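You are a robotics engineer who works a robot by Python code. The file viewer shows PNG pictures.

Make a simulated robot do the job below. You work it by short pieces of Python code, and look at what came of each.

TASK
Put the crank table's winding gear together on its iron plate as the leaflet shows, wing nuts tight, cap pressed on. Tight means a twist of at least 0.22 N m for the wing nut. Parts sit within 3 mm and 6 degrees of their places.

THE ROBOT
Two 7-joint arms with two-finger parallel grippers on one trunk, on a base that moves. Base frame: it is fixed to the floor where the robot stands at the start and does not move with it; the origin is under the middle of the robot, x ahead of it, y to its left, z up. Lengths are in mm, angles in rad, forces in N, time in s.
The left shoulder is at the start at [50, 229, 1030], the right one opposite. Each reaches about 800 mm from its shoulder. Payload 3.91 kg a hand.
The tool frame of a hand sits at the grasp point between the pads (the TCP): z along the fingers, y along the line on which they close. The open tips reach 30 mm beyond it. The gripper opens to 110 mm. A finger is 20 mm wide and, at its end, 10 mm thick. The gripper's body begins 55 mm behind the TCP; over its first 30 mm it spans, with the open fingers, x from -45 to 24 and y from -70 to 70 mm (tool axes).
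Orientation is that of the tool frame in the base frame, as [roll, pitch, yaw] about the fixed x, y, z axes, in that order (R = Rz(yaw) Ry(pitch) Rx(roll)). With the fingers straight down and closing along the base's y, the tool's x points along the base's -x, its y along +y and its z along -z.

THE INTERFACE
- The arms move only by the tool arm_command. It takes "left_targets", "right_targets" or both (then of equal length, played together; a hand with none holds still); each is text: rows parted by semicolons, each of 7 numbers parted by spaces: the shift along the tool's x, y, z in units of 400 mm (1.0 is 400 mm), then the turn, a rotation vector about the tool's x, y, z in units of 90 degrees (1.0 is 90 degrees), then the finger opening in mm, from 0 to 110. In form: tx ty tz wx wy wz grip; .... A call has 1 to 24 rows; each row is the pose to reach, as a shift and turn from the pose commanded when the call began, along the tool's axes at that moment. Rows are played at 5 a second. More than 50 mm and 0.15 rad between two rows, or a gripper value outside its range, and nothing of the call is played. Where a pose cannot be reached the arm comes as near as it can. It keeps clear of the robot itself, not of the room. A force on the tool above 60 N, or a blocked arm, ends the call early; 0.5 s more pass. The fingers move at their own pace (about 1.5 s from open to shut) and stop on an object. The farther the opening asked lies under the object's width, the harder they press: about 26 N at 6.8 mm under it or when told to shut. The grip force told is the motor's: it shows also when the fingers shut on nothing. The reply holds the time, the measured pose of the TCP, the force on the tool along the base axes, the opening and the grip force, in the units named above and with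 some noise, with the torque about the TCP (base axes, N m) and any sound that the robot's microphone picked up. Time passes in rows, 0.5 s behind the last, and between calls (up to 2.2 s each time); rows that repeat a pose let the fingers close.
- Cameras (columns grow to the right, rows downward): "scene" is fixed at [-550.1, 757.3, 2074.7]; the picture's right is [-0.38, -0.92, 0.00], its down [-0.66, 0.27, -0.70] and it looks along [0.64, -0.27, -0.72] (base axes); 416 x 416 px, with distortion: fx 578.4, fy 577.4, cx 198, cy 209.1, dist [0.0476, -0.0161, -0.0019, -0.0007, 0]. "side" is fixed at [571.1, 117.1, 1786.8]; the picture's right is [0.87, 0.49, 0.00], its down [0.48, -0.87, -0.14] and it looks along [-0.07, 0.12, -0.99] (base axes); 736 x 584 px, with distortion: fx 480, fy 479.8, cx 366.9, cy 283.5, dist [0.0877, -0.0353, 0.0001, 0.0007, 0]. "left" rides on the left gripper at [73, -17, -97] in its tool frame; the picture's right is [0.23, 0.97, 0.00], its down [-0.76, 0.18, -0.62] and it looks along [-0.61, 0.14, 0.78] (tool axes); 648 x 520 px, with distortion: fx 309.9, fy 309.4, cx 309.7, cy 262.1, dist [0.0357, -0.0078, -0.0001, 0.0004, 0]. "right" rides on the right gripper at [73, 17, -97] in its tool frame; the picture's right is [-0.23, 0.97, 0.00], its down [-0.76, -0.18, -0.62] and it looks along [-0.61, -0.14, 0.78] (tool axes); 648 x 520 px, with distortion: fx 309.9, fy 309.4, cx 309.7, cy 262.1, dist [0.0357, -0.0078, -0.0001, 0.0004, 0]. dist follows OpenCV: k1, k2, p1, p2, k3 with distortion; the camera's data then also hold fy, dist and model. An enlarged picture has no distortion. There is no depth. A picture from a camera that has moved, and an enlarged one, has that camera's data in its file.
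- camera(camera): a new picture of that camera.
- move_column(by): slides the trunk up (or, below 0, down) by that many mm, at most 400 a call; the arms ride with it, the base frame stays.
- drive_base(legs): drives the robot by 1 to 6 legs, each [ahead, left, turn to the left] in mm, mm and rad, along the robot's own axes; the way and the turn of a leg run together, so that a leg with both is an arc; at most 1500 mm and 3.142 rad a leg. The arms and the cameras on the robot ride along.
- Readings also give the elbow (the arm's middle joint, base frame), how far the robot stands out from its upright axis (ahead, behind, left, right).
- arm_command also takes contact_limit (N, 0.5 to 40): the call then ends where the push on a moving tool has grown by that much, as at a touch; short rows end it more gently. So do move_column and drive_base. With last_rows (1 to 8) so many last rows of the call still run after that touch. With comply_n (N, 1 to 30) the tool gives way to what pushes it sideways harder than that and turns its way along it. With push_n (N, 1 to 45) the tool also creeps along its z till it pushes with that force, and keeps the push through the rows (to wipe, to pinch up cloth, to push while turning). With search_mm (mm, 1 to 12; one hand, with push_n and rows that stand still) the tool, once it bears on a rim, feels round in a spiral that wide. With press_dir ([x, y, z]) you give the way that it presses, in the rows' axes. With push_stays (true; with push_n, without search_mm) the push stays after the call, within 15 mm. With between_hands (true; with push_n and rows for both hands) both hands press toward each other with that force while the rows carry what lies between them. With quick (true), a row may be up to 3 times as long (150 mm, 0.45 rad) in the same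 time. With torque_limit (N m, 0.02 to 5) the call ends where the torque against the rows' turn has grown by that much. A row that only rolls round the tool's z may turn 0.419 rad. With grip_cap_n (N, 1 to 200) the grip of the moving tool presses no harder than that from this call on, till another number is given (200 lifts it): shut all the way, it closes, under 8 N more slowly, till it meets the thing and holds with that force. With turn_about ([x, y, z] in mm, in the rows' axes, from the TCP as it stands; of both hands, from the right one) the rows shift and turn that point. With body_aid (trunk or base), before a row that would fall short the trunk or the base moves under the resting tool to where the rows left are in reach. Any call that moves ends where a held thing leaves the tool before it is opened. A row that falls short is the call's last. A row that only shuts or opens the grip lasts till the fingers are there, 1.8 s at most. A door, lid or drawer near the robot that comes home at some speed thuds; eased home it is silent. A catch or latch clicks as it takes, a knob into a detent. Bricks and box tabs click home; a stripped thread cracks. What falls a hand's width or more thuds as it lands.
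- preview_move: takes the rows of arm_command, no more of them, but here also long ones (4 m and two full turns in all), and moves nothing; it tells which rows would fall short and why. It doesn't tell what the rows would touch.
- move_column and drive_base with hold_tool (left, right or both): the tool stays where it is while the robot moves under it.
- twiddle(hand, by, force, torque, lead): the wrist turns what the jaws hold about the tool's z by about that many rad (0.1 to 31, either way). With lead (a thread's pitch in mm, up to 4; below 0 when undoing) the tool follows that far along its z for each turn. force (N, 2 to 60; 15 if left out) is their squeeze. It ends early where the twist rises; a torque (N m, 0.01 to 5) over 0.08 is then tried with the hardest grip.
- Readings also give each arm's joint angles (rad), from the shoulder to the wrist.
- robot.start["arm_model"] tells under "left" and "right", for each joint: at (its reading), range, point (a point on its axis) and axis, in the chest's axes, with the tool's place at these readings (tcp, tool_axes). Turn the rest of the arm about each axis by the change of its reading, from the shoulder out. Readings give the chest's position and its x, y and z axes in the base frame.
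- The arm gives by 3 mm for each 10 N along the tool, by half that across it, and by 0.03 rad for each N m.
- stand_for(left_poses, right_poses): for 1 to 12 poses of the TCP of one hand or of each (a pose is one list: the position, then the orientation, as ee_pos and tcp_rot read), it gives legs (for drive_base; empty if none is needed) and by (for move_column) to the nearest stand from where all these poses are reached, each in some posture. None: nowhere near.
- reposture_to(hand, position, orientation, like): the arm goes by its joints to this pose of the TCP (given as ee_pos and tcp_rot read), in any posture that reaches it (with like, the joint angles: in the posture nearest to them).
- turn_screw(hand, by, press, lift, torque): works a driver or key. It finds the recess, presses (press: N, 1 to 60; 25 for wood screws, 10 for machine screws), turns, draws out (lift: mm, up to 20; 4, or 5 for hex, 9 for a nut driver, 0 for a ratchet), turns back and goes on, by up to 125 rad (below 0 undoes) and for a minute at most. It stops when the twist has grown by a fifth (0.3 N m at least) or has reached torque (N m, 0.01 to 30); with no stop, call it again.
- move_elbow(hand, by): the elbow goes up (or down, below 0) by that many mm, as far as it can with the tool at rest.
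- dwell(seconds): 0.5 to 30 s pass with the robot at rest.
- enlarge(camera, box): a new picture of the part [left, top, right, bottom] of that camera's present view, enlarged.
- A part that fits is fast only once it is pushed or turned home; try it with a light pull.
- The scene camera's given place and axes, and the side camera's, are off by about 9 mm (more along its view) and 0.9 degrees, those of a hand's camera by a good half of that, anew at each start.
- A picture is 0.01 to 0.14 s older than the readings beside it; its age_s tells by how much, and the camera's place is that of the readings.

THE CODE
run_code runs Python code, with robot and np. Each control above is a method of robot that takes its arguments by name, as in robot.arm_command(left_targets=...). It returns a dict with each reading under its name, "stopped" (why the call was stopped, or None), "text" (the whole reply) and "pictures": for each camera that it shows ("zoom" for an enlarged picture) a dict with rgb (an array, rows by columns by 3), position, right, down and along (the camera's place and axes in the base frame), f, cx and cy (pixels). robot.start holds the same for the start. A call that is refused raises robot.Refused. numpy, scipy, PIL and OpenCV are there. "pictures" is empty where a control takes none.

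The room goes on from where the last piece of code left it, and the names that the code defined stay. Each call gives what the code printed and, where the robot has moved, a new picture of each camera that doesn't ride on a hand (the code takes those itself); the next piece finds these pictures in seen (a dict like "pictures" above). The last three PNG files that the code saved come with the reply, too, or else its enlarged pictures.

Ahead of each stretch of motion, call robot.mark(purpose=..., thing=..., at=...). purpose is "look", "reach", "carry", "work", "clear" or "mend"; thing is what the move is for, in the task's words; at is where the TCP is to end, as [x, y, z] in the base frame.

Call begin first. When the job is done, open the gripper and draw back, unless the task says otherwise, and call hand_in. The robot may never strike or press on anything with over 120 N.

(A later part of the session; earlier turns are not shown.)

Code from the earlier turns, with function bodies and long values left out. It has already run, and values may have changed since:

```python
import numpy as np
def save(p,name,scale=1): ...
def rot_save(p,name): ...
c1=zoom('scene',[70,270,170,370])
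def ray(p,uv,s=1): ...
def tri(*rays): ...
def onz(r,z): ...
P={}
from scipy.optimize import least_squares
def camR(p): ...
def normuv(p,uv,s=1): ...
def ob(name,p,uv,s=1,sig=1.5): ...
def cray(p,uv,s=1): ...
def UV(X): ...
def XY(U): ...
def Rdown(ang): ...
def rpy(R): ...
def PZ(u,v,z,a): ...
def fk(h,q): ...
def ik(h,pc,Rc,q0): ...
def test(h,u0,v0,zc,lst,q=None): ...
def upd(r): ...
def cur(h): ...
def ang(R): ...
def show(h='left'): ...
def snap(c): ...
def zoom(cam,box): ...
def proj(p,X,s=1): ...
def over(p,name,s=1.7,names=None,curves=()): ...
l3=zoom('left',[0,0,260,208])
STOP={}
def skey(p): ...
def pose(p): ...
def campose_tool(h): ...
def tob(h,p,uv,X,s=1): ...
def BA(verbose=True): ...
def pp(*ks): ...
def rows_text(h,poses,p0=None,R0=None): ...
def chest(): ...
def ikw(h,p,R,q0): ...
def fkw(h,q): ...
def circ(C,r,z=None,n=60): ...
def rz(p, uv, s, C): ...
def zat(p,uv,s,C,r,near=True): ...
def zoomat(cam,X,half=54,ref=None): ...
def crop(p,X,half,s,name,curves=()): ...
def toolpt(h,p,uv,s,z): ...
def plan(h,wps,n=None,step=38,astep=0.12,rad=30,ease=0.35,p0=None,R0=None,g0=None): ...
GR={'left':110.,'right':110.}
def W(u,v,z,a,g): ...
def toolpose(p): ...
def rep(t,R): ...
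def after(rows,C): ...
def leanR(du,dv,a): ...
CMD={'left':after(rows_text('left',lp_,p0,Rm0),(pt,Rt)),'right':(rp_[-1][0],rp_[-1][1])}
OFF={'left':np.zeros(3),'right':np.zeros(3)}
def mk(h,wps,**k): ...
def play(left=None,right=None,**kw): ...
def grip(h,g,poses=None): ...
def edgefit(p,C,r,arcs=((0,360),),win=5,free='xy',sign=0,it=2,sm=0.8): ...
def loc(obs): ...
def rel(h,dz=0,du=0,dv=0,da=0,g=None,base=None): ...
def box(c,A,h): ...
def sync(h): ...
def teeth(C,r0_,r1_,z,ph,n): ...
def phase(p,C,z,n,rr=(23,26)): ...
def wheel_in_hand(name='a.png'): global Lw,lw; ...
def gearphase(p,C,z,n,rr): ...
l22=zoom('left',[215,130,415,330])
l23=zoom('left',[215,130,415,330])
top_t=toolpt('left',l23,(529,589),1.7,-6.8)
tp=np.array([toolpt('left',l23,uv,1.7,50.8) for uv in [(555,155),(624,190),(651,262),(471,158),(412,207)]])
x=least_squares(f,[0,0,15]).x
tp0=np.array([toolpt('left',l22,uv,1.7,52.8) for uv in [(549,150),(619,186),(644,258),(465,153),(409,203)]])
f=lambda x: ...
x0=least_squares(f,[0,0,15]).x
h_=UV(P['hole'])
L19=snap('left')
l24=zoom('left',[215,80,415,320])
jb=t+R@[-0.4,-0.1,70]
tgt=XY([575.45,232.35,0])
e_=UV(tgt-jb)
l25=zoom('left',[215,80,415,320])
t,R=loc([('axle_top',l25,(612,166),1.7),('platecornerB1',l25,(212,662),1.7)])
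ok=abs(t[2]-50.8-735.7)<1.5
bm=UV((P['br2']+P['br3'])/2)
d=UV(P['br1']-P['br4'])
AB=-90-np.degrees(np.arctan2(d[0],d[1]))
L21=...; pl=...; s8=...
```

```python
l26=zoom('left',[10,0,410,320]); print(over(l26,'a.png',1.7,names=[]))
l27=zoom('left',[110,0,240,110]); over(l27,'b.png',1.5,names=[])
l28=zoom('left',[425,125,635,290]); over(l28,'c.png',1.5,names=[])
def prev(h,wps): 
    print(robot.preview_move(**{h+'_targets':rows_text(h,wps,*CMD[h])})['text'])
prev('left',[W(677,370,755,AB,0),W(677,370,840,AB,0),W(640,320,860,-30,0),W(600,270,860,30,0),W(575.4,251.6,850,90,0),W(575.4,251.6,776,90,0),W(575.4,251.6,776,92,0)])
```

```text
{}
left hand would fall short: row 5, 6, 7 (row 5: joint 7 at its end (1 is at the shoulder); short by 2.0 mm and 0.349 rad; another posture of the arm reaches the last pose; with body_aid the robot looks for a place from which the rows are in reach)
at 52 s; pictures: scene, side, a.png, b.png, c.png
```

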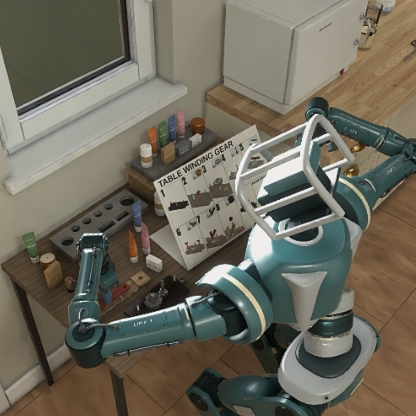

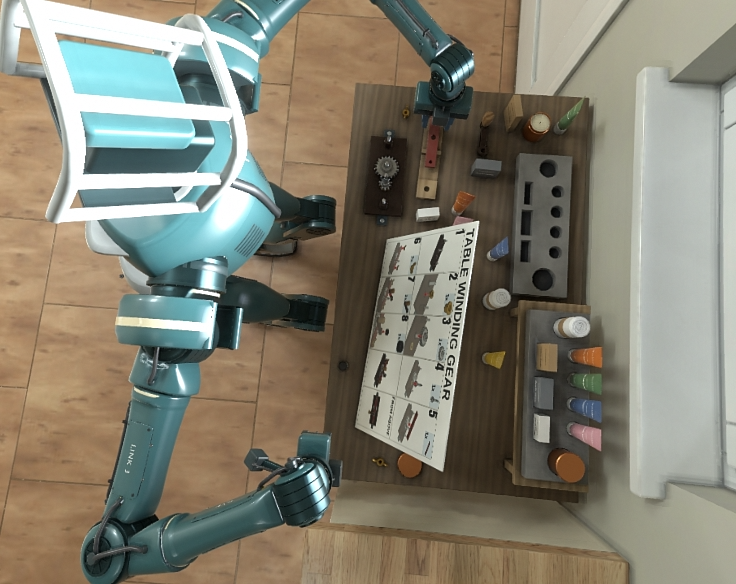

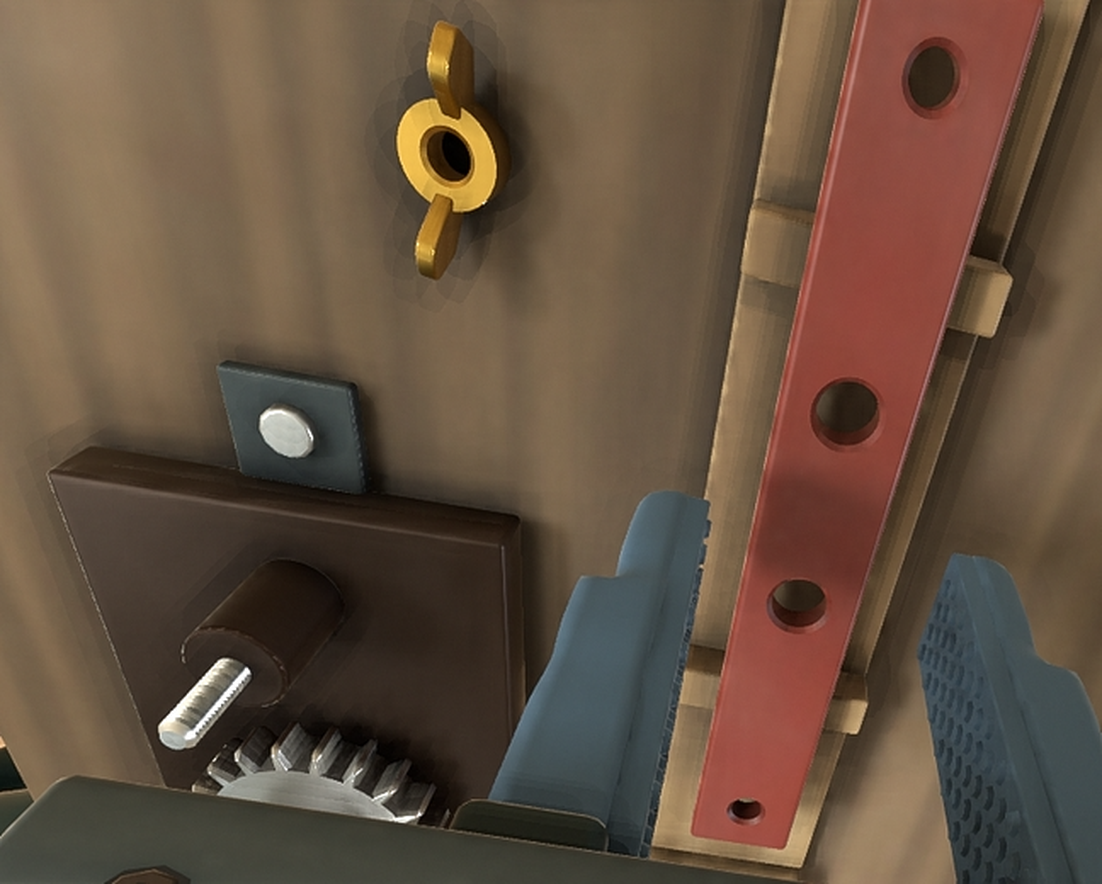

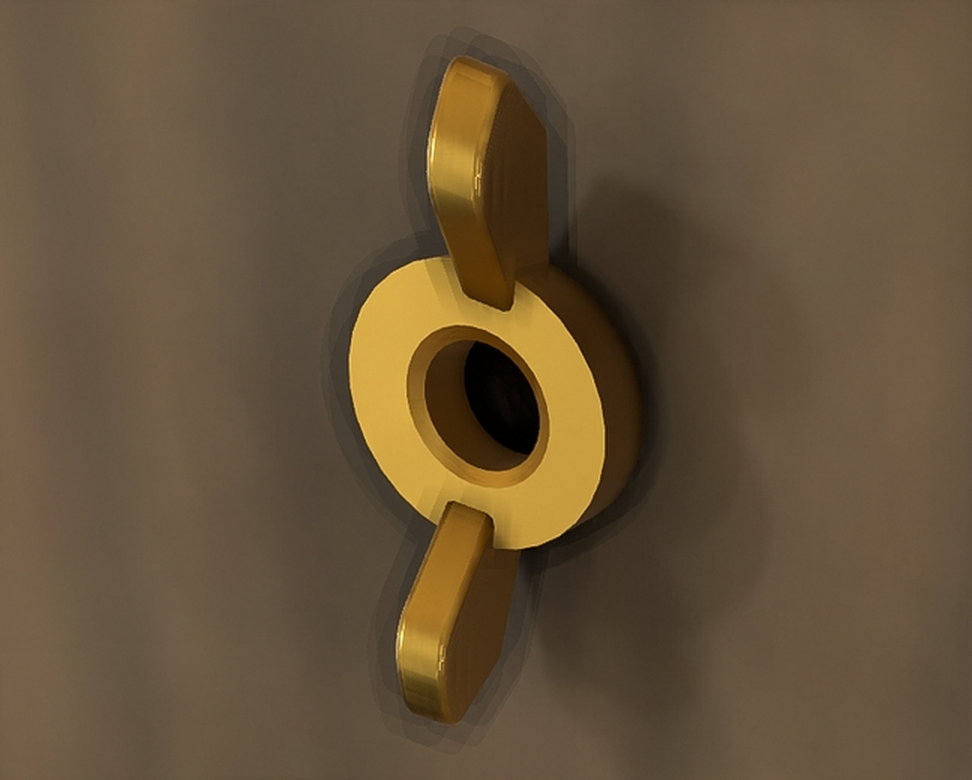

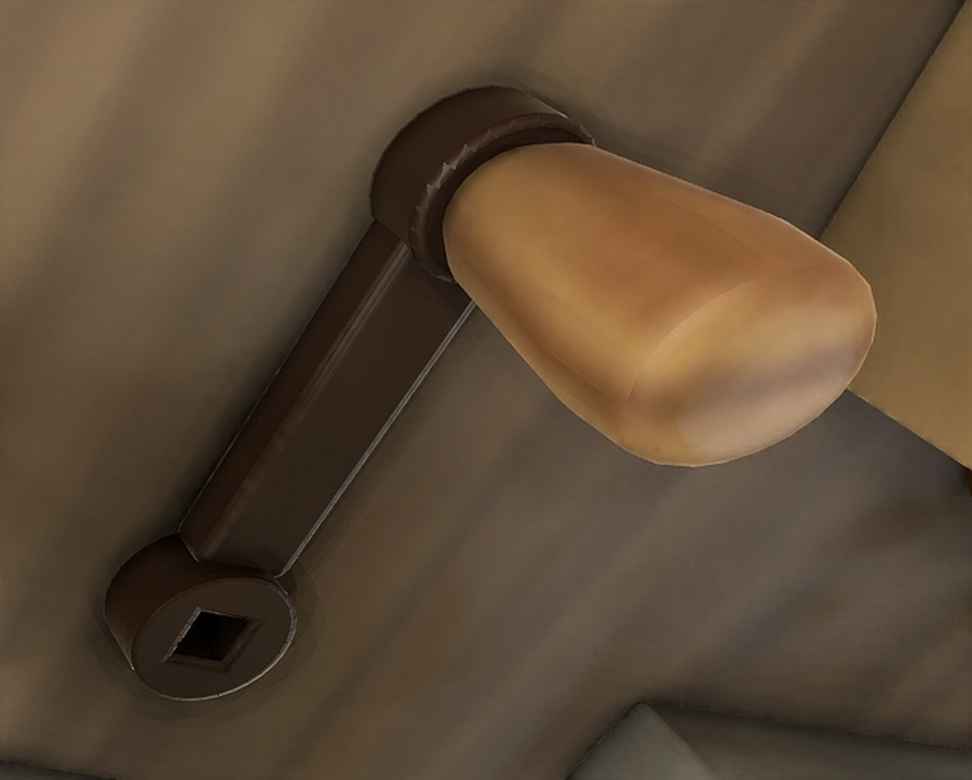

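```python
for k,uv in dict(br1=(934.5,78),br2=(846.5,414),br3=(797.5,606),br4=(745.5,811),nutA=(447,156),screwA=(285,432),studA_top=(175,738),platecornerA1=(49,474)).items(): ob(k,l26,uv,1.7,1.5)
ob('crankhole',l28,(213,641),1.5,3)
BA(); pp('hole','axle_top','studA_top','studB_top','br1','br2','br3','br4','nutA','crankhole')
t,R=toolpose(L21); print(rep(t,R),rep(*CMD['left']))
bm=UV((P['br2']+P['br3'])/2); d=UV(P['br1']-P['br4']); AB=90-np.degrees(np.arctan2(d[0],d[1])); print(bm,AB)
print('bridge underside',zat(c1,(138,516),2.4,onz(cray(c1,(137,497),2.4),731),0))
OFF['left']=CMD['left'][0]-t
a0=ang(CMD['left'][1]); fr=np.cumsum([.6,1,1,1,1,1,1,1,.55]); fr/=fr[-1]
pl=[rel('left',da=(AB-a0)*f) for f in fr]
r=play(left=pl)
L22=snap('left'); l29=zoom('left',[150,0,470,310]); print(over(l29,'a.png',1.7))
```

```text
side [2.8 2.9 2.1] [-0.46, -0.35, -0.07]
scene [-1.8 -0.5 -6.3] [1.39, 0.49, -0.14]
left [-1.3  1.8  4.6] [-0.24, 0.62, 0.24]
right [-1.8  5.1 13.4] [-0.31, 0.16, 0.11]
rms 0.52 tool [ 0.6 -0.2  0.4  0.6  0.4 -0.1 -0.3  1.  -0.5  0.1  0.7  1.2 -0.3 -0.7 -0.3  1.2  2.1  0.4 -0.2 -0.8 -1.2  0.6  1.2 -0.7  1.4 -0.2 -1.7 -0. ]
  out platecornerB1 right [3.7 1.1]
  hole [575.31, 232.49, 721.11]
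  axle_top [575.31, 270.73, 755.81]
  studA_top [575.29, 328.57, 766.9]
  studB_top [575.35, 184.92, 767.0]
  br1 [680.04, 436.81, 731.19]
  br2 [677.74, 389.56, 731.23]
  br3 [676.05, 350.97, 731.31]
  br4 [673.49, 293.08, 731.15]
  nutA [609.48, 412.64, 717.09]
  crankhole [791.02, 333.53, 719.42]
([676.54, 369.84, 784.54], np.float64(-92.5), [0.16, 0.11]) ([677.32, 370.05, 785.8], np.float64(-92.59), [0.0, 0.0])
[676.9 370.3 731.3] 87.39404101554804
bridge underside 722.23
left t 54.5 uvz [677.83, 371.71, 784.7] a 87.85 lean(deg u,v) [0.04, 0.06] open 37.9 grip 0.0 F [0.2, -0.5, 0.5] M [-0.017, -0.014, -0.01] q [1.274, 0.99, -1.353, 1.799, 1.405, -1.578, 2.32] stop None
["left joints allow a turn about the tool's z of: [5.236, -0.698]"]
{'br1': (482, 802), 'br2': (530, 625), 'br3': (582, 429), 'nutA': (806, 726), 'platecornerA2': (907, 453), 'screwA': (1059, 541)}
at 54 s; pictures: scene, side, a.png
```

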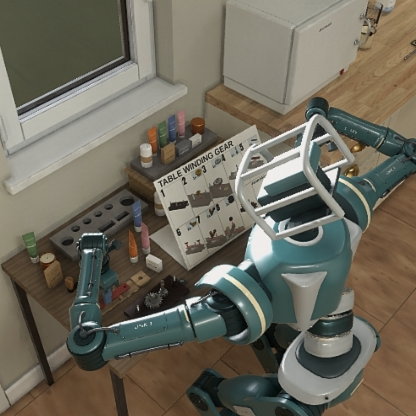

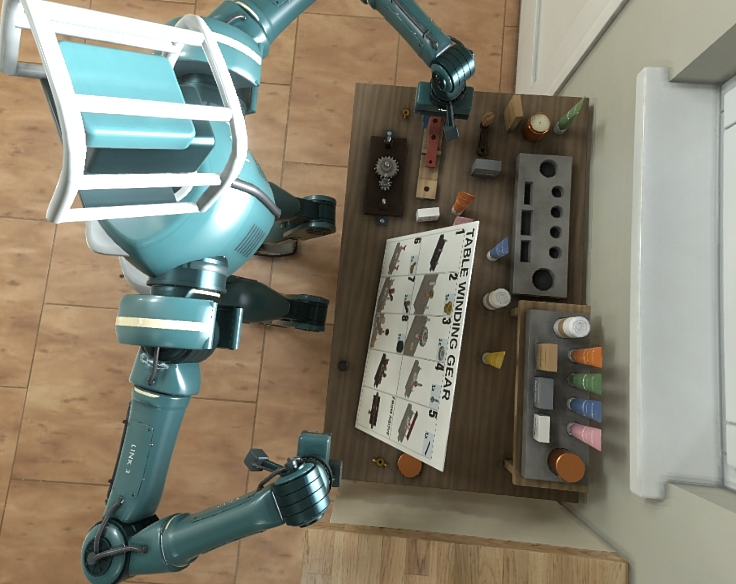

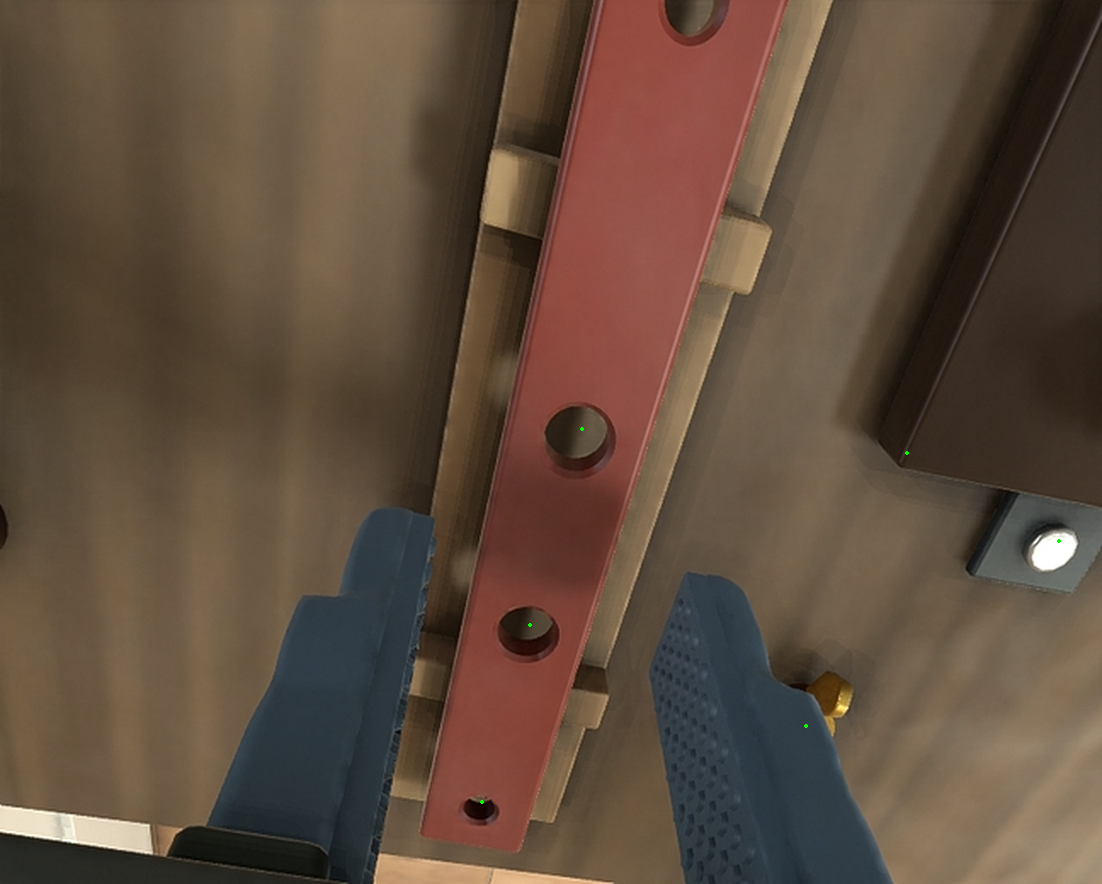

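```python
for k,uv in dict(br3=(580,440),br2=(528,634),br1=(480,810),screwA=(1053,549),platecornerA2=(902,464)).items(): ob(k,l29,uv,1.7,1.5)
BA(); pp('hole','axle_top','studA_top','studB_top','br1','br2','br3','br4','nutA','crankhole')
t,R=toolpose(L22); print(rep(t,R),rep(*CMD['left']))
for nm,p in (('br3',l29),('br2',l29),('br1',l26)):
    C,rr,e=edgefit(p,P[nm],6.3 if nm!='br1' else 4.5,win=3,free='xyr'); print(nm,UV(C).round(2).tolist(),rr,e)
print('bore bottom',zat(l29,(577,460),1.7,P['br3'],5.3,near=False),'bore top',zat(l29,(579,471),1.7,P['br3'],5.3,near=False))
print('edges',UV(onz(cray(l29,(506,440),1.7),731.2)),UV(onz(cray(l29,(645,440),1.7),731.2)))
print('rib top',UV(tri(cray(l29,(752,293),1.7),cray(l26,(713,700),1.7))[0]),'end face',zat(l3,(402,623),1.7,onz(cray(l3,(402,623),1.7),731),0))
print('side cam end face',zat(s8,(900,328),1.5,onz(cray(s8,(900,320),1.5),731.2),0))
```

```text
side [2.4 3.  1.8] [-0.44, -0.32, -0.1]
scene [-1.2 -0.2 -6.9] [1.39, 0.46, -0.13]
left [-1.4  1.8  4.2] [-0.24, 0.68, 0.24]
right [-1.9  5.1 13.3] [-0.32, 0.21, 0.12]
rms 0.51 tool [ 0.9  0.2  0.7  0.8 -0.2  0.1 -0.8  1.  -0.5  0.   0.7  1.1 -0.4 -0.7 -0.4  1.2  2.1  0.7 -0.5 -0.5 -1.4  0.7  1.2 -0.7  1.4 -0.2 -1.7 -0. ]
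  out platecornerB1 right [3.8 1.1]
  hole [575.33, 232.87, 721.33]
  axle_top [575.28, 271.12, 756.03]
  studA_top [575.23, 328.97, 767.14]
  studB_top [575.34, 185.26, 767.24]
  br1 [679.97, 437.31, 731.59]
  br2 [677.67, 390.05, 731.62]
  br3 [675.98, 351.45, 731.69]
  br4 [673.48, 293.54, 731.5]
  nutA [609.43, 413.09, 717.36]
  crankhole [791.01, 334.05, 719.8]
([677.68, 369.58, 784.33], np.float64(87.8), [0.08, 0.09]) ([677.32, 370.05, 785.8], np.float64(87.39), [0.0, 0.0])
br3 [675.95, 351.35, 731.69] 5.867242576742448 0.1224500624112057
br2 [677.67, 389.85, 731.62] 5.909528620524198 0.1441412845830805
br1 [680.02, 437.13, 731.59] 4.565710652971778 0.030782166796131882
bore bottom 726.89 bore top 731.77
edges [687.9 354.  731.2] [665.2 349.6 731.2]
rib top [659.  325.2 733.4] end face 731.0
side cam end face 727.37
at 54 s; pictures: none, as the robot has not moved
```

```python
bm=UV((P['br2']+P['br3'])/2); d=UV(P['br1']-P['br4']); AB=90-np.degrees(np.arctan2(d[0],d[1]))
CMD['left']=(CMD['left'][0],leanR(0.03,0.03,87.7)); OFF['left']=CMD['left'][0]-t
pl=mk('left',[W(bm[0],bm[1],754.6,AB,34)],n=4)
g_=pl[-1]
robot.mark(purpose='reach',thing='bridge',at=[float(x) for x in XY([bm[0],bm[1],754.6])])
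play(left=pl+[(g_[0],g_[1],0)])
robot.mark(purpose='carry',thing='bridge',at=[float(x) for x in XY([575.3,252,776])])
play(left=[rel('left',dz) for dz in (2,6,13,24,36,44)])
L23=snap('left'); l30=zoom('left',[150,0,470,320]); print(over(l30,'a.png',1.7))
```

```text
left t 56.1 uvz [674.44, 371.49, 754.0] a 87.28 lean(deg u,v) [0.26, -0.01] open 23.5 grip 25.7 F [0.9, -0.4, 0.9] M [0.081, -0.015, -0.01] q [1.215, 0.99, -1.37, 1.787, 1.36, -1.51, 2.302] stop None
["left joints allow a turn about the tool's z of: [5.236, -0.698]"]
left t 57.7 uvz [676.83, 372.16, 799.2] a 87.4 lean(deg u,v) [0.26, -0.13] open 23.5 grip 25.8 F [0.5, -0.1, -2.7] M [-0.013, -0.005, 0.0] q [1.281, 1.004, -1.318, 1.815, 1.421, -1.609, 2.309] stop None
["left joints allow a turn about the tool's z of: [5.236, -0.698]"]
{'br1': (478, 733), 'br2': (520, 563), 'br3': (564, 377), 'nutA': (777, 662), 'platecornerA2': (861, 402), 'screwA': (1005, 485)}
at 58 s; pictures: scene, side, a.png
```

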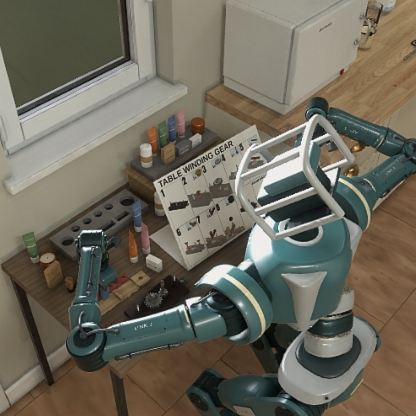

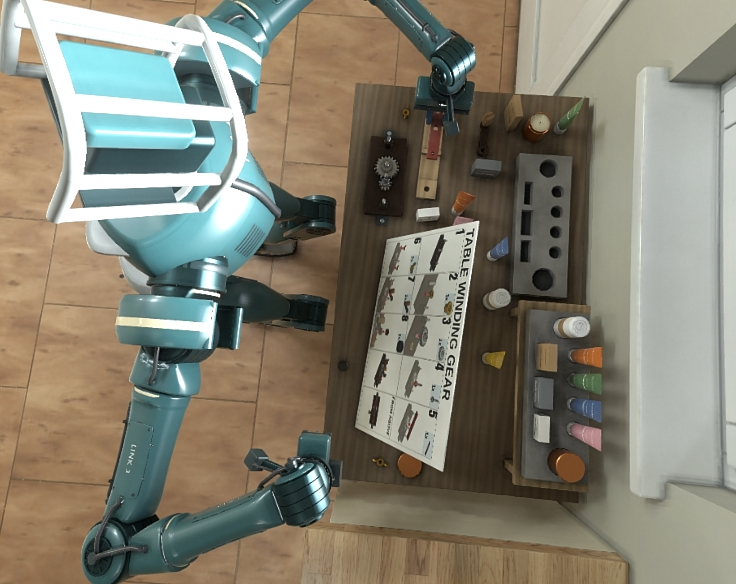

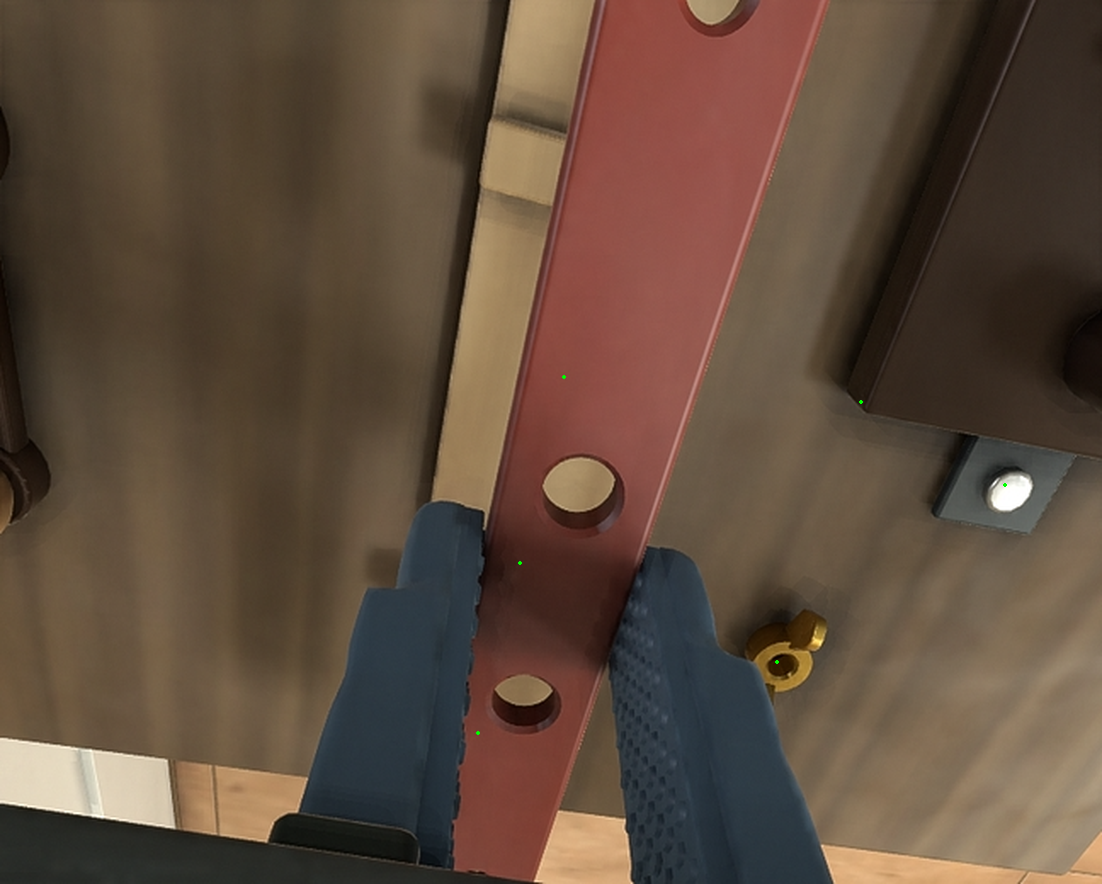

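```python
OFF['left']=XY([0,-0.3,1.0])
pl=mk('left',[W(670,362,838,58,0),W(628,312,846,-12,0),W(582,259,846,-80,0),W(575.3,252,832,-90,0)],rad=25,n=24,step=40,astep=0.13)
play(left=pl)
L24=snap('left'); print(over(L24,'a.png',1.7)); l31=zoom('left',[150,0,470,320]); print(over(l31,'b.png',1.7))
s9=zoom('side',[345,110,465,225]); over(s9,'c.png',1.5,names=['axle_top','studB_top'])
```

```text
left t 62.8 uvz [573.76, 252.8, 832.1] a -90.29 lean(deg u,v) [0.09, -0.29] open 23.5 grip 25.8 F [-0.1, 0.0, -1.8] M [0.009, -0.004, -0.05] q [1.375, 0.85, -1.368, 2.22, 1.499, -1.688, -0.229] stop None
["left joints allow a turn about the tool's z of: [2.793, -3.142]"]
{'axle_top': (544, 238), 'br4': (833, 212), 'bush': (923, 277), 'cap': (348, 730), 'facesoap': (758, 485), 'hole': (518, 304), 'leaf_br': (385, 780), 'nutB': (434, 810), 'orangetop1': (950, 642), 'orangetop2': (1015, 667), 'piniontop': (801, 449), 'pinktop1': (847, 711), 'pinktop2': (917, 726), 'platecornerB1': (403, 416), 'platecornerB2': (570, 445), 'screwB': (485, 443), 'studB_top': (492, 464), 'wheel': (970, 483)}
{'axle_top': (579, 379), 'br4': (1047, 341), 'facesoap': (928, 786), 'hole': (536, 488), 'piniontop': (999, 727), 'platecornerB1': (346, 672), 'platecornerB2': (622, 720), 'screwB': (481, 716), 'studB_top': (493, 751)}
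at 63 s; pictures: scene, side, a.png, b.png, c.png
```

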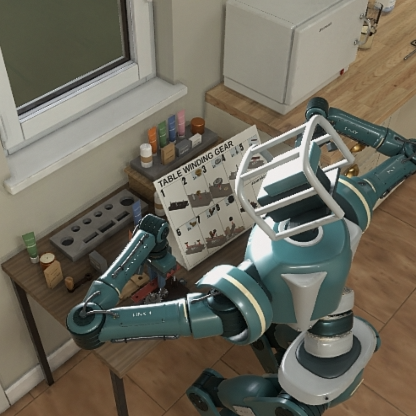

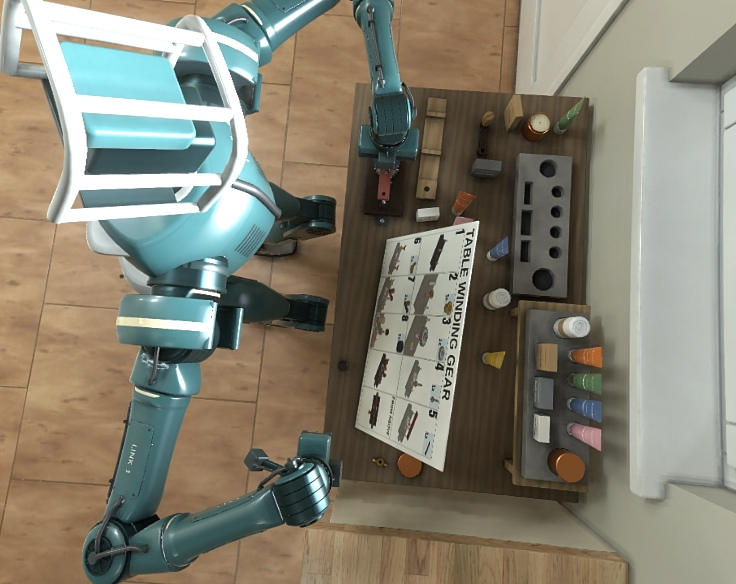

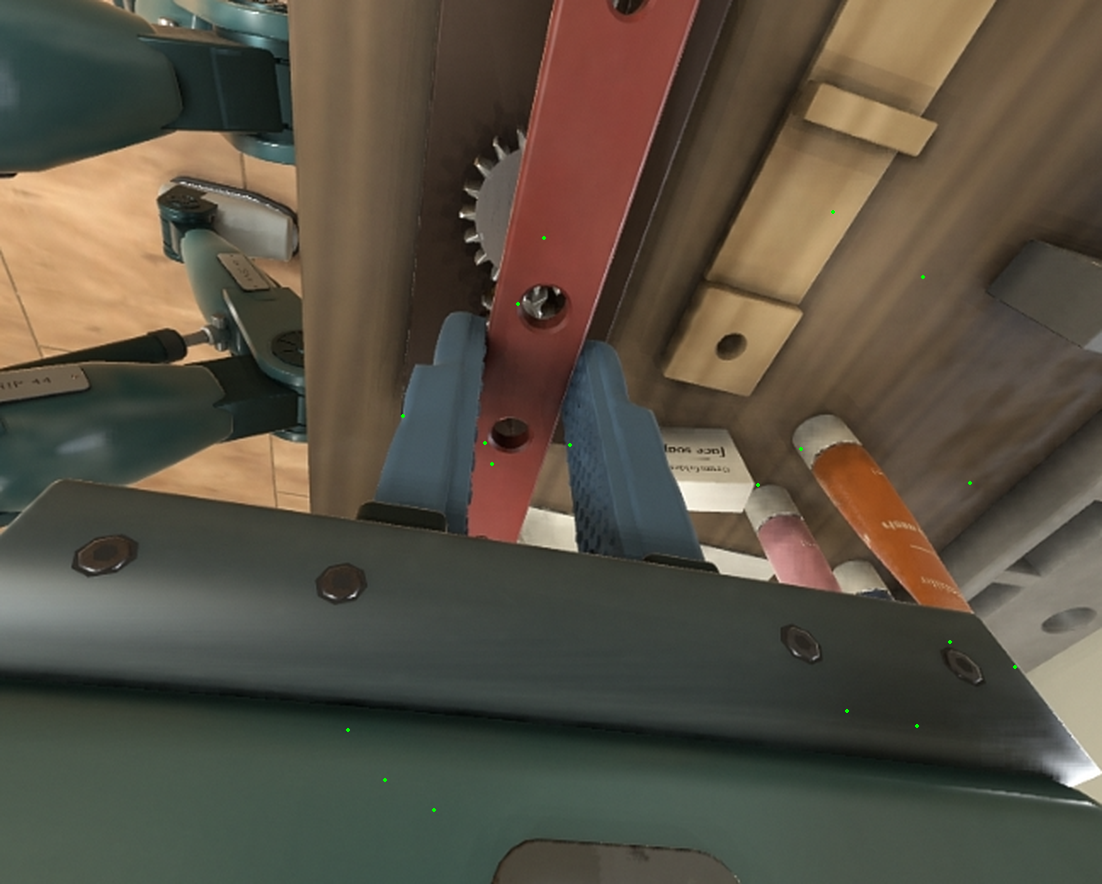

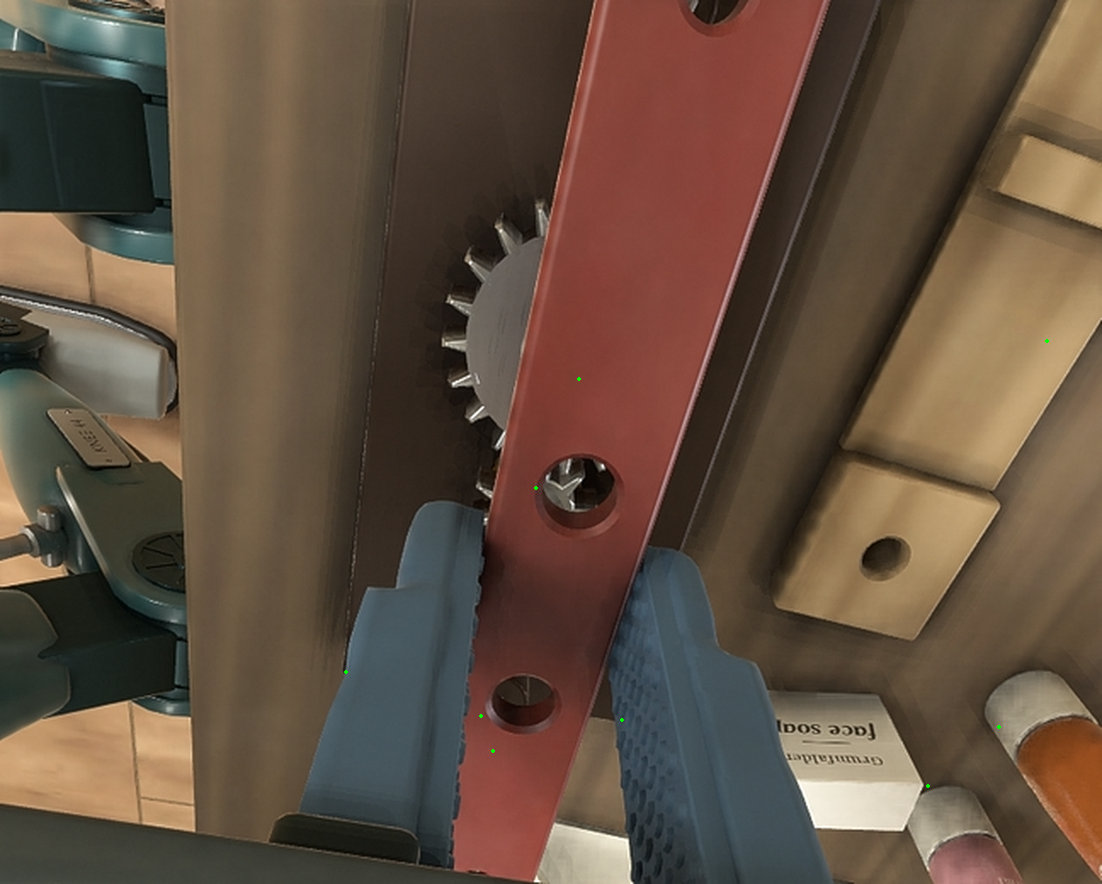

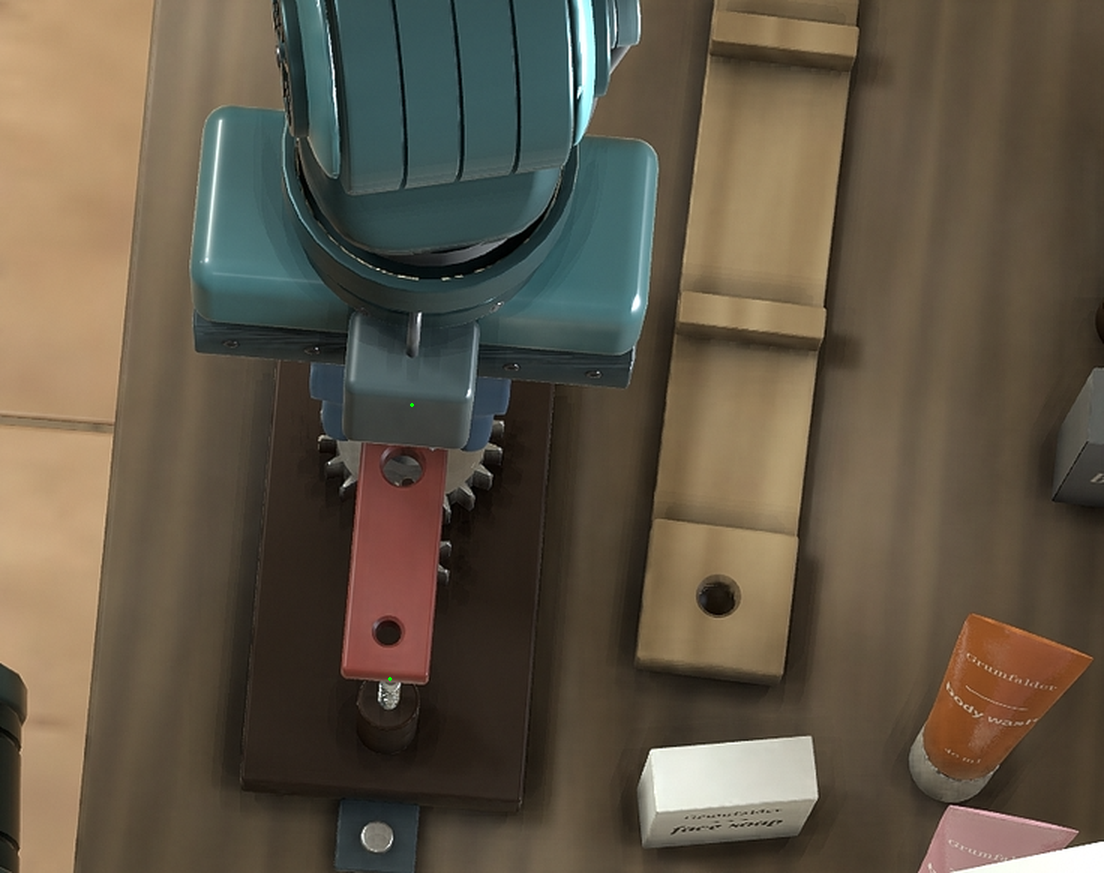

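```python
ob('standhole',s8,(863.5,566),1.5); ob('standhole',s9,(718,596),1.5); ob('standhole',L19,(776,340),1.7,1.5)
P['standhole'],e=tri(cray(s8,(863.5,566),1.5),cray(s9,(718,596),1.5),cray(L19,(776,340),1.7)); print(UV(P['standhole']).round(2).tolist(),e)
def loc(obs,lines=()):
    k=skey(obs[0][1])
    def f(x):
        STOP[k]=x; r=[(proj(p,P[n] if isinstance(n,str) else n,s)-uv)/(1.5+0.06*p['f']*s/150) for n,p,uv,s in obs]
        for A,B,p,uv,s in lines:
            o,d=cray(p,uv,s); n=np.cross(d,B-A); r.append([n@(A-o)/np.linalg.norm(n)/0.3])
        return np.concatenate(r+[x/np.array([.9,.9,.9,.001,.001,.001])])
    sol=least_squares(f,np.zeros(6),x_scale=[1,1,1,.002,.002,.002]); STOP[k]=sol.x
    print('loc',sol.x[:3].round(2).tolist(),'res',sol.fun[:-6]); return toolpose(obs[0][1])
E1=(P['platecornerA1'],P['platecornerB1']); E2=(P['platecornerA2'],P['platecornerB2'])
t,R=loc([('standhole',l31,(885,558),1.7)],[E1+(l31,(407,40),1.7),E1+(l31,(355,550),1.7),E2+(l31,(863,40),1.7),E2+(l31,(697,520),1.7)]); print(rep(t,R),rep(*CMD['left']))
o3=cray(l31,(578,495),1.7); o2=cray(l31,(523,705),1.7)
B2,e=tri(o2,cray(s9,(403,465),1.5)); print('br2',UV(B2).round(2).tolist(),e,(R.T@(B2-t)))
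zt=t[2]-23.0
print('at level z',zt,'br2',UV(onz(o2,zt)).round(2).tolist(),'br3',UV(onz(o3,zt)).round(2).tolist(),'br1',UV(onz(cray(s9,(387.5,631),1.5),zt)).round(2).tolist(),'br2 side',UV(onz(cray(s9,(403,465),1.5),zt)).round(2).tolist())
C4,r4_,e=edgefit(l31,t+R@[77,0,23],4.55,arcs=((200,340),),win=12,free='xy',it=3); print('br4',UV(C4).round(2).tolist(),e)
over(l31,'a.png',1.7,names=['standhole'],curves=[circ(C4,4.55),np.array(E1),np.array(E2),circ(onz(o2,zt),6.4),circ(onz(o3,zt),6.4),circ(P['axle_top'],22.45,736)])
pp('studA_top','axle_top','hole','studB_top')
```

```text
[670.89, 233.74, 719.7] [0.1, 0.0, 0.1]
loc [0.56, -0.45, 0.39] res [ 1.1  0.4 -0.1 -0.9 -1.6  3.2]
([574.01, 252.09, 829.74], np.float64(-90.36), [0.07, -0.16]) ([575.3, 251.7, 833.0], np.float64(-90.0), [0.0, 0.0])
br2 [573.83, 233.09, 808.67] [0.1, 0.1] [-18.9  -0.1  21.1]
at level z 806.7423105497273 br2 [574.03, 231.6, 806.74] br3 [573.88, 270.8, 806.74] br1 [573.46, 186.45, 806.74] br2 side [573.92, 233.83, 806.74]
br4 [573.79, 329.85, 806.53] 0.08763596918228611
  studA_top [575.23, 328.97, 767.14]
  axle_top [575.28, 271.12, 756.03]
  hole [575.33, 232.87, 721.33]
  studB_top [575.34, 185.26, 767.24]
at 63 s; pictures: a.png
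```

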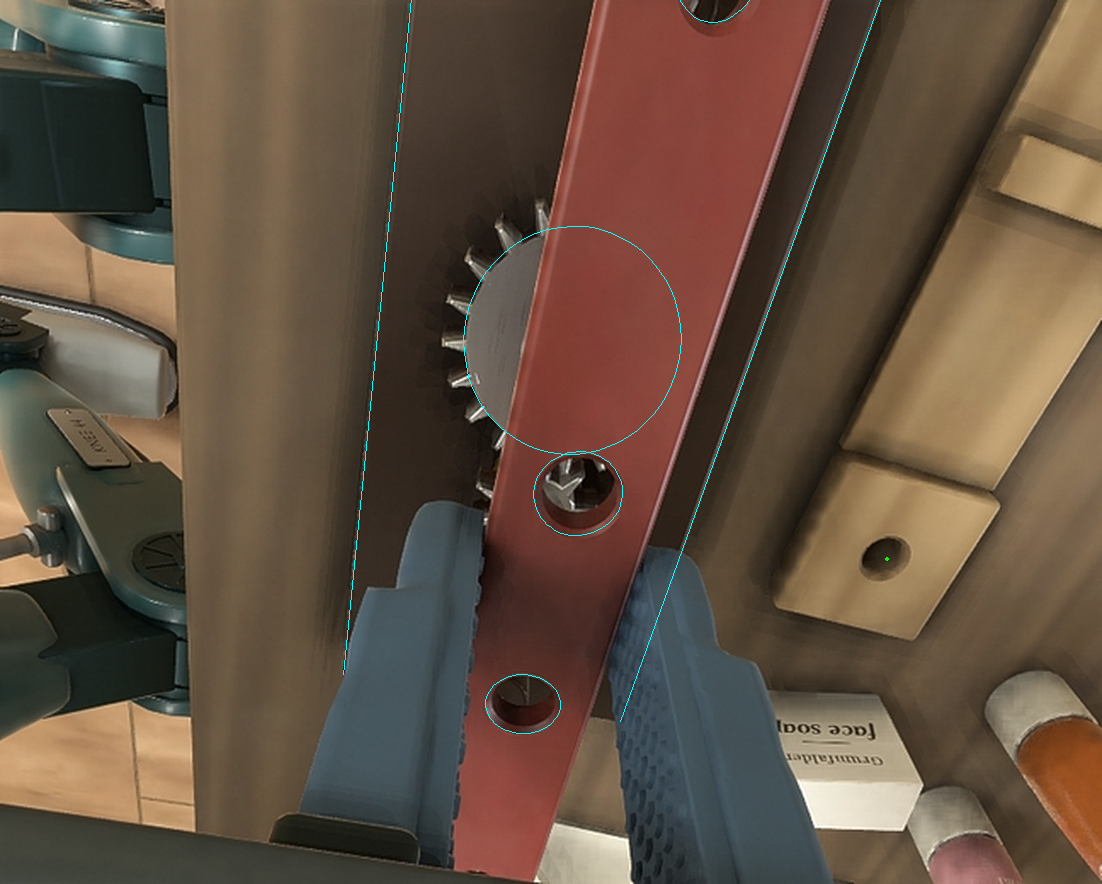

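```python
pl=plan('left',[rel('left',-4,1.5,-0.3),rel('left',-16,1.5,-0.3)],n=4,rad=1,p0=CMD['left'][0],R0=CMD['left'][1])
play(left=pl,contact_limit=5)
L25=snap('left'); l32=zoom('left',[150,0,470,320]); print(over(l32,'a.png',1.7,names=[]))
l33=zoom('left',[255,160,350,290]); over(l33,'b.png',1.5,names=[])
s10=zoom('side',[360,150,410,215]); over(s10,'c.png',1.5,names=['studB_top'])
```

```text
left t 64.0 uvz [575.4, 252.05, 816.4] a -90.12 lean(deg u,v) [0.15, -0.34] open 23.5 grip 26.5 F [0.1, 0.4, -1.2] M [-0.009, 0.004, 0.02] q [1.344, 0.848, -1.389, 2.21, 1.457, -1.663, -0.236] stop None
["left joints allow a turn about the tool's z of: [2.793, -3.142]"]
{}
at 64 s; pictures: scene, side, a.png, b.png, c.png
```

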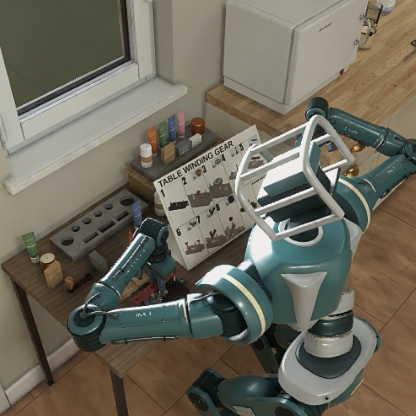

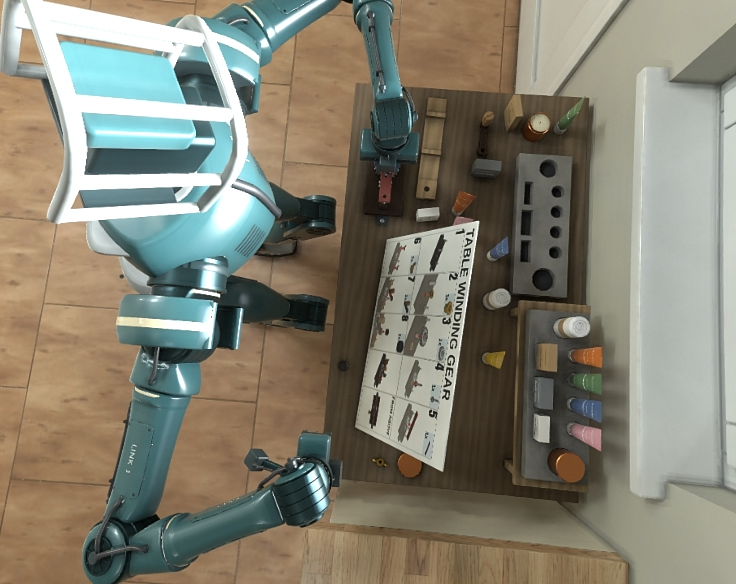

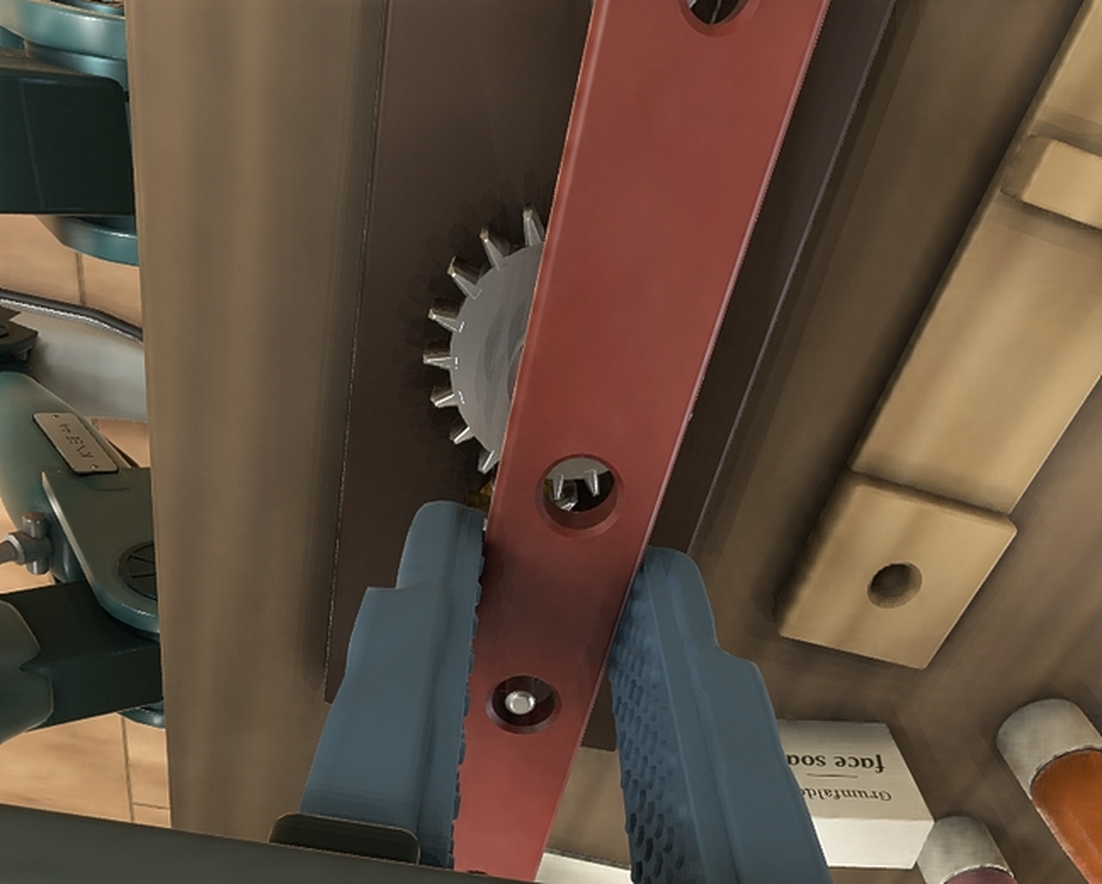

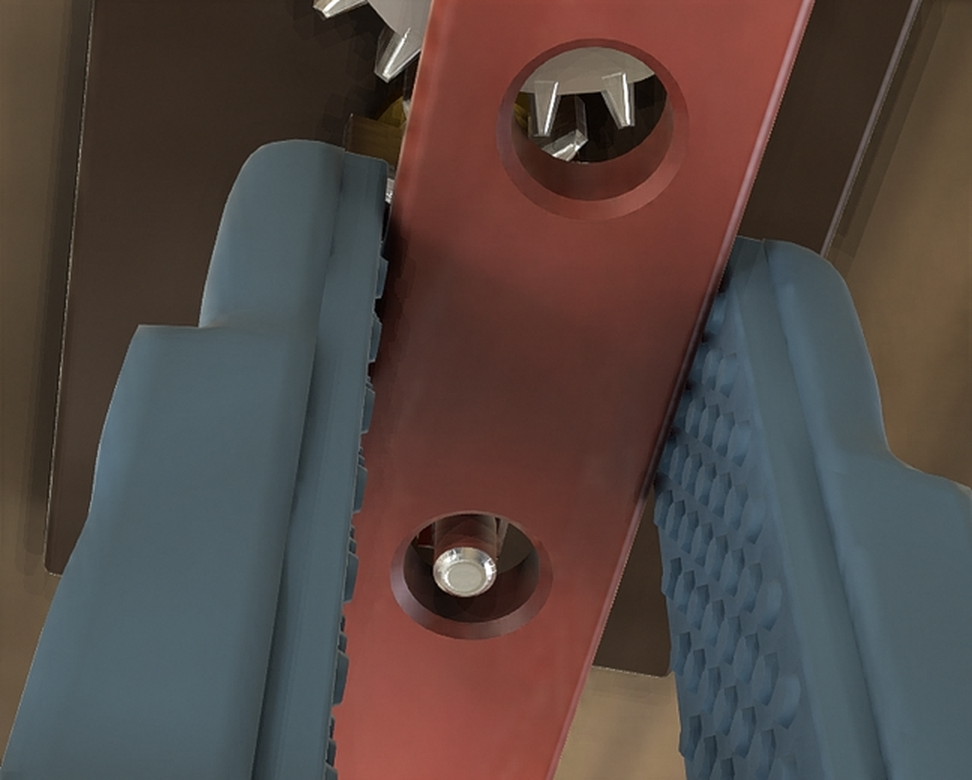

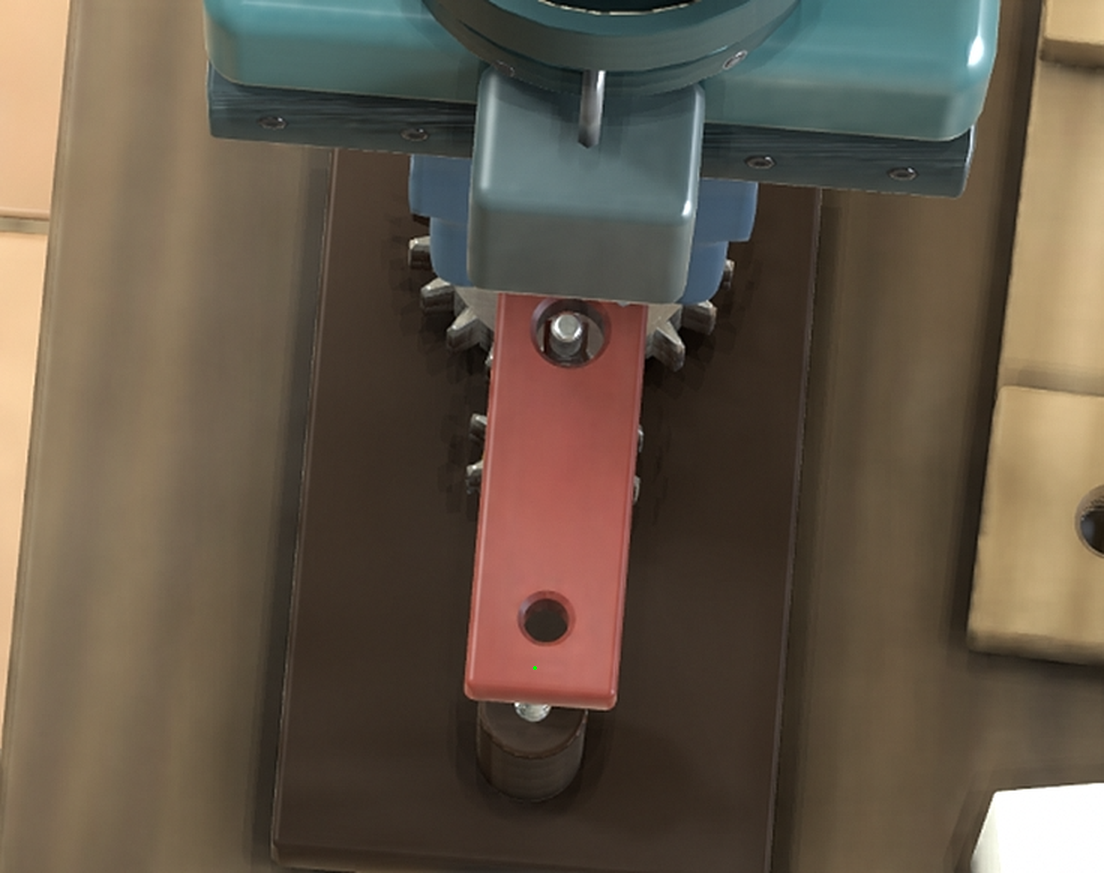

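```python
B2,e=tri(cray(l33,(471,577),1.5),cray(s10,(570,332),1.5)); PT,e2=tri(cray(l33,(464,578),1.5),cray(s10,(566,326),1.5)); print('br2',UV(B2).round(2).tolist(),e,'pin',UV(PT).round(2).tolist(),e2)
print('side: br2',UV(onz(cray(s10,(570,332),1.5),B2[2])).round(2).tolist(),'br1',UV(onz(cray(s10,(547,618),1.5),B2[2])).round(2).tolist(),'studB in side cam',UV(onz(cray(s8,(362,692),1.5),767.2)).round(2).tolist(),'axle',UV(onz(cray(s8,(397,274),1.5),756)).round(2).tolist())
pl=plan('left',[rel('left',-2,-0.45,0.35),rel('left',-20,-0.45,0.35)],n=6,rad=1,p0=CMD['left'][0],R0=CMD['left'][1])
play(left=pl,contact_limit=4)
L26=snap('left'); l34=zoom('left',[300,0,440,110]); over(l34,'a.png',1.2,names=['studA_top'])
l35=zoom('left',[255,160,350,290]); over(l35,'b.png',1.5,names=[])
s11=zoom('side',[360,150,410,215]); over(s11,'c.png',1.5,names=['studB_top'])
```

```text
br2 [575.78, 231.34, 795.32] [0.6, 0.6] pin [575.09, 231.9, 796.34] [0.5, 0.5]
side: br2 [576.34, 231.43, 795.32] br1 [576.45, 184.73, 795.32] studB in side cam [575.27, 185.6, 767.2] axle [575.38, 271.24, 756.0]
left t 65.7 uvz [575.93, 253.24, 796.3] a -90.12 lean(deg u,v) [0.15, -0.34] open 23.5 grip 26.1 F [0.6, 0.3, -1.4] M [-0.009, 0.004, -0.04] q [1.325, 0.852, -1.436, 2.204, 1.408, -1.618, -0.241] stop None
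["left joints allow a turn about the tool's z of: [2.793, -3.316]"]
at 66 s; pictures: scene, side, a.png, b.png, c.png
```

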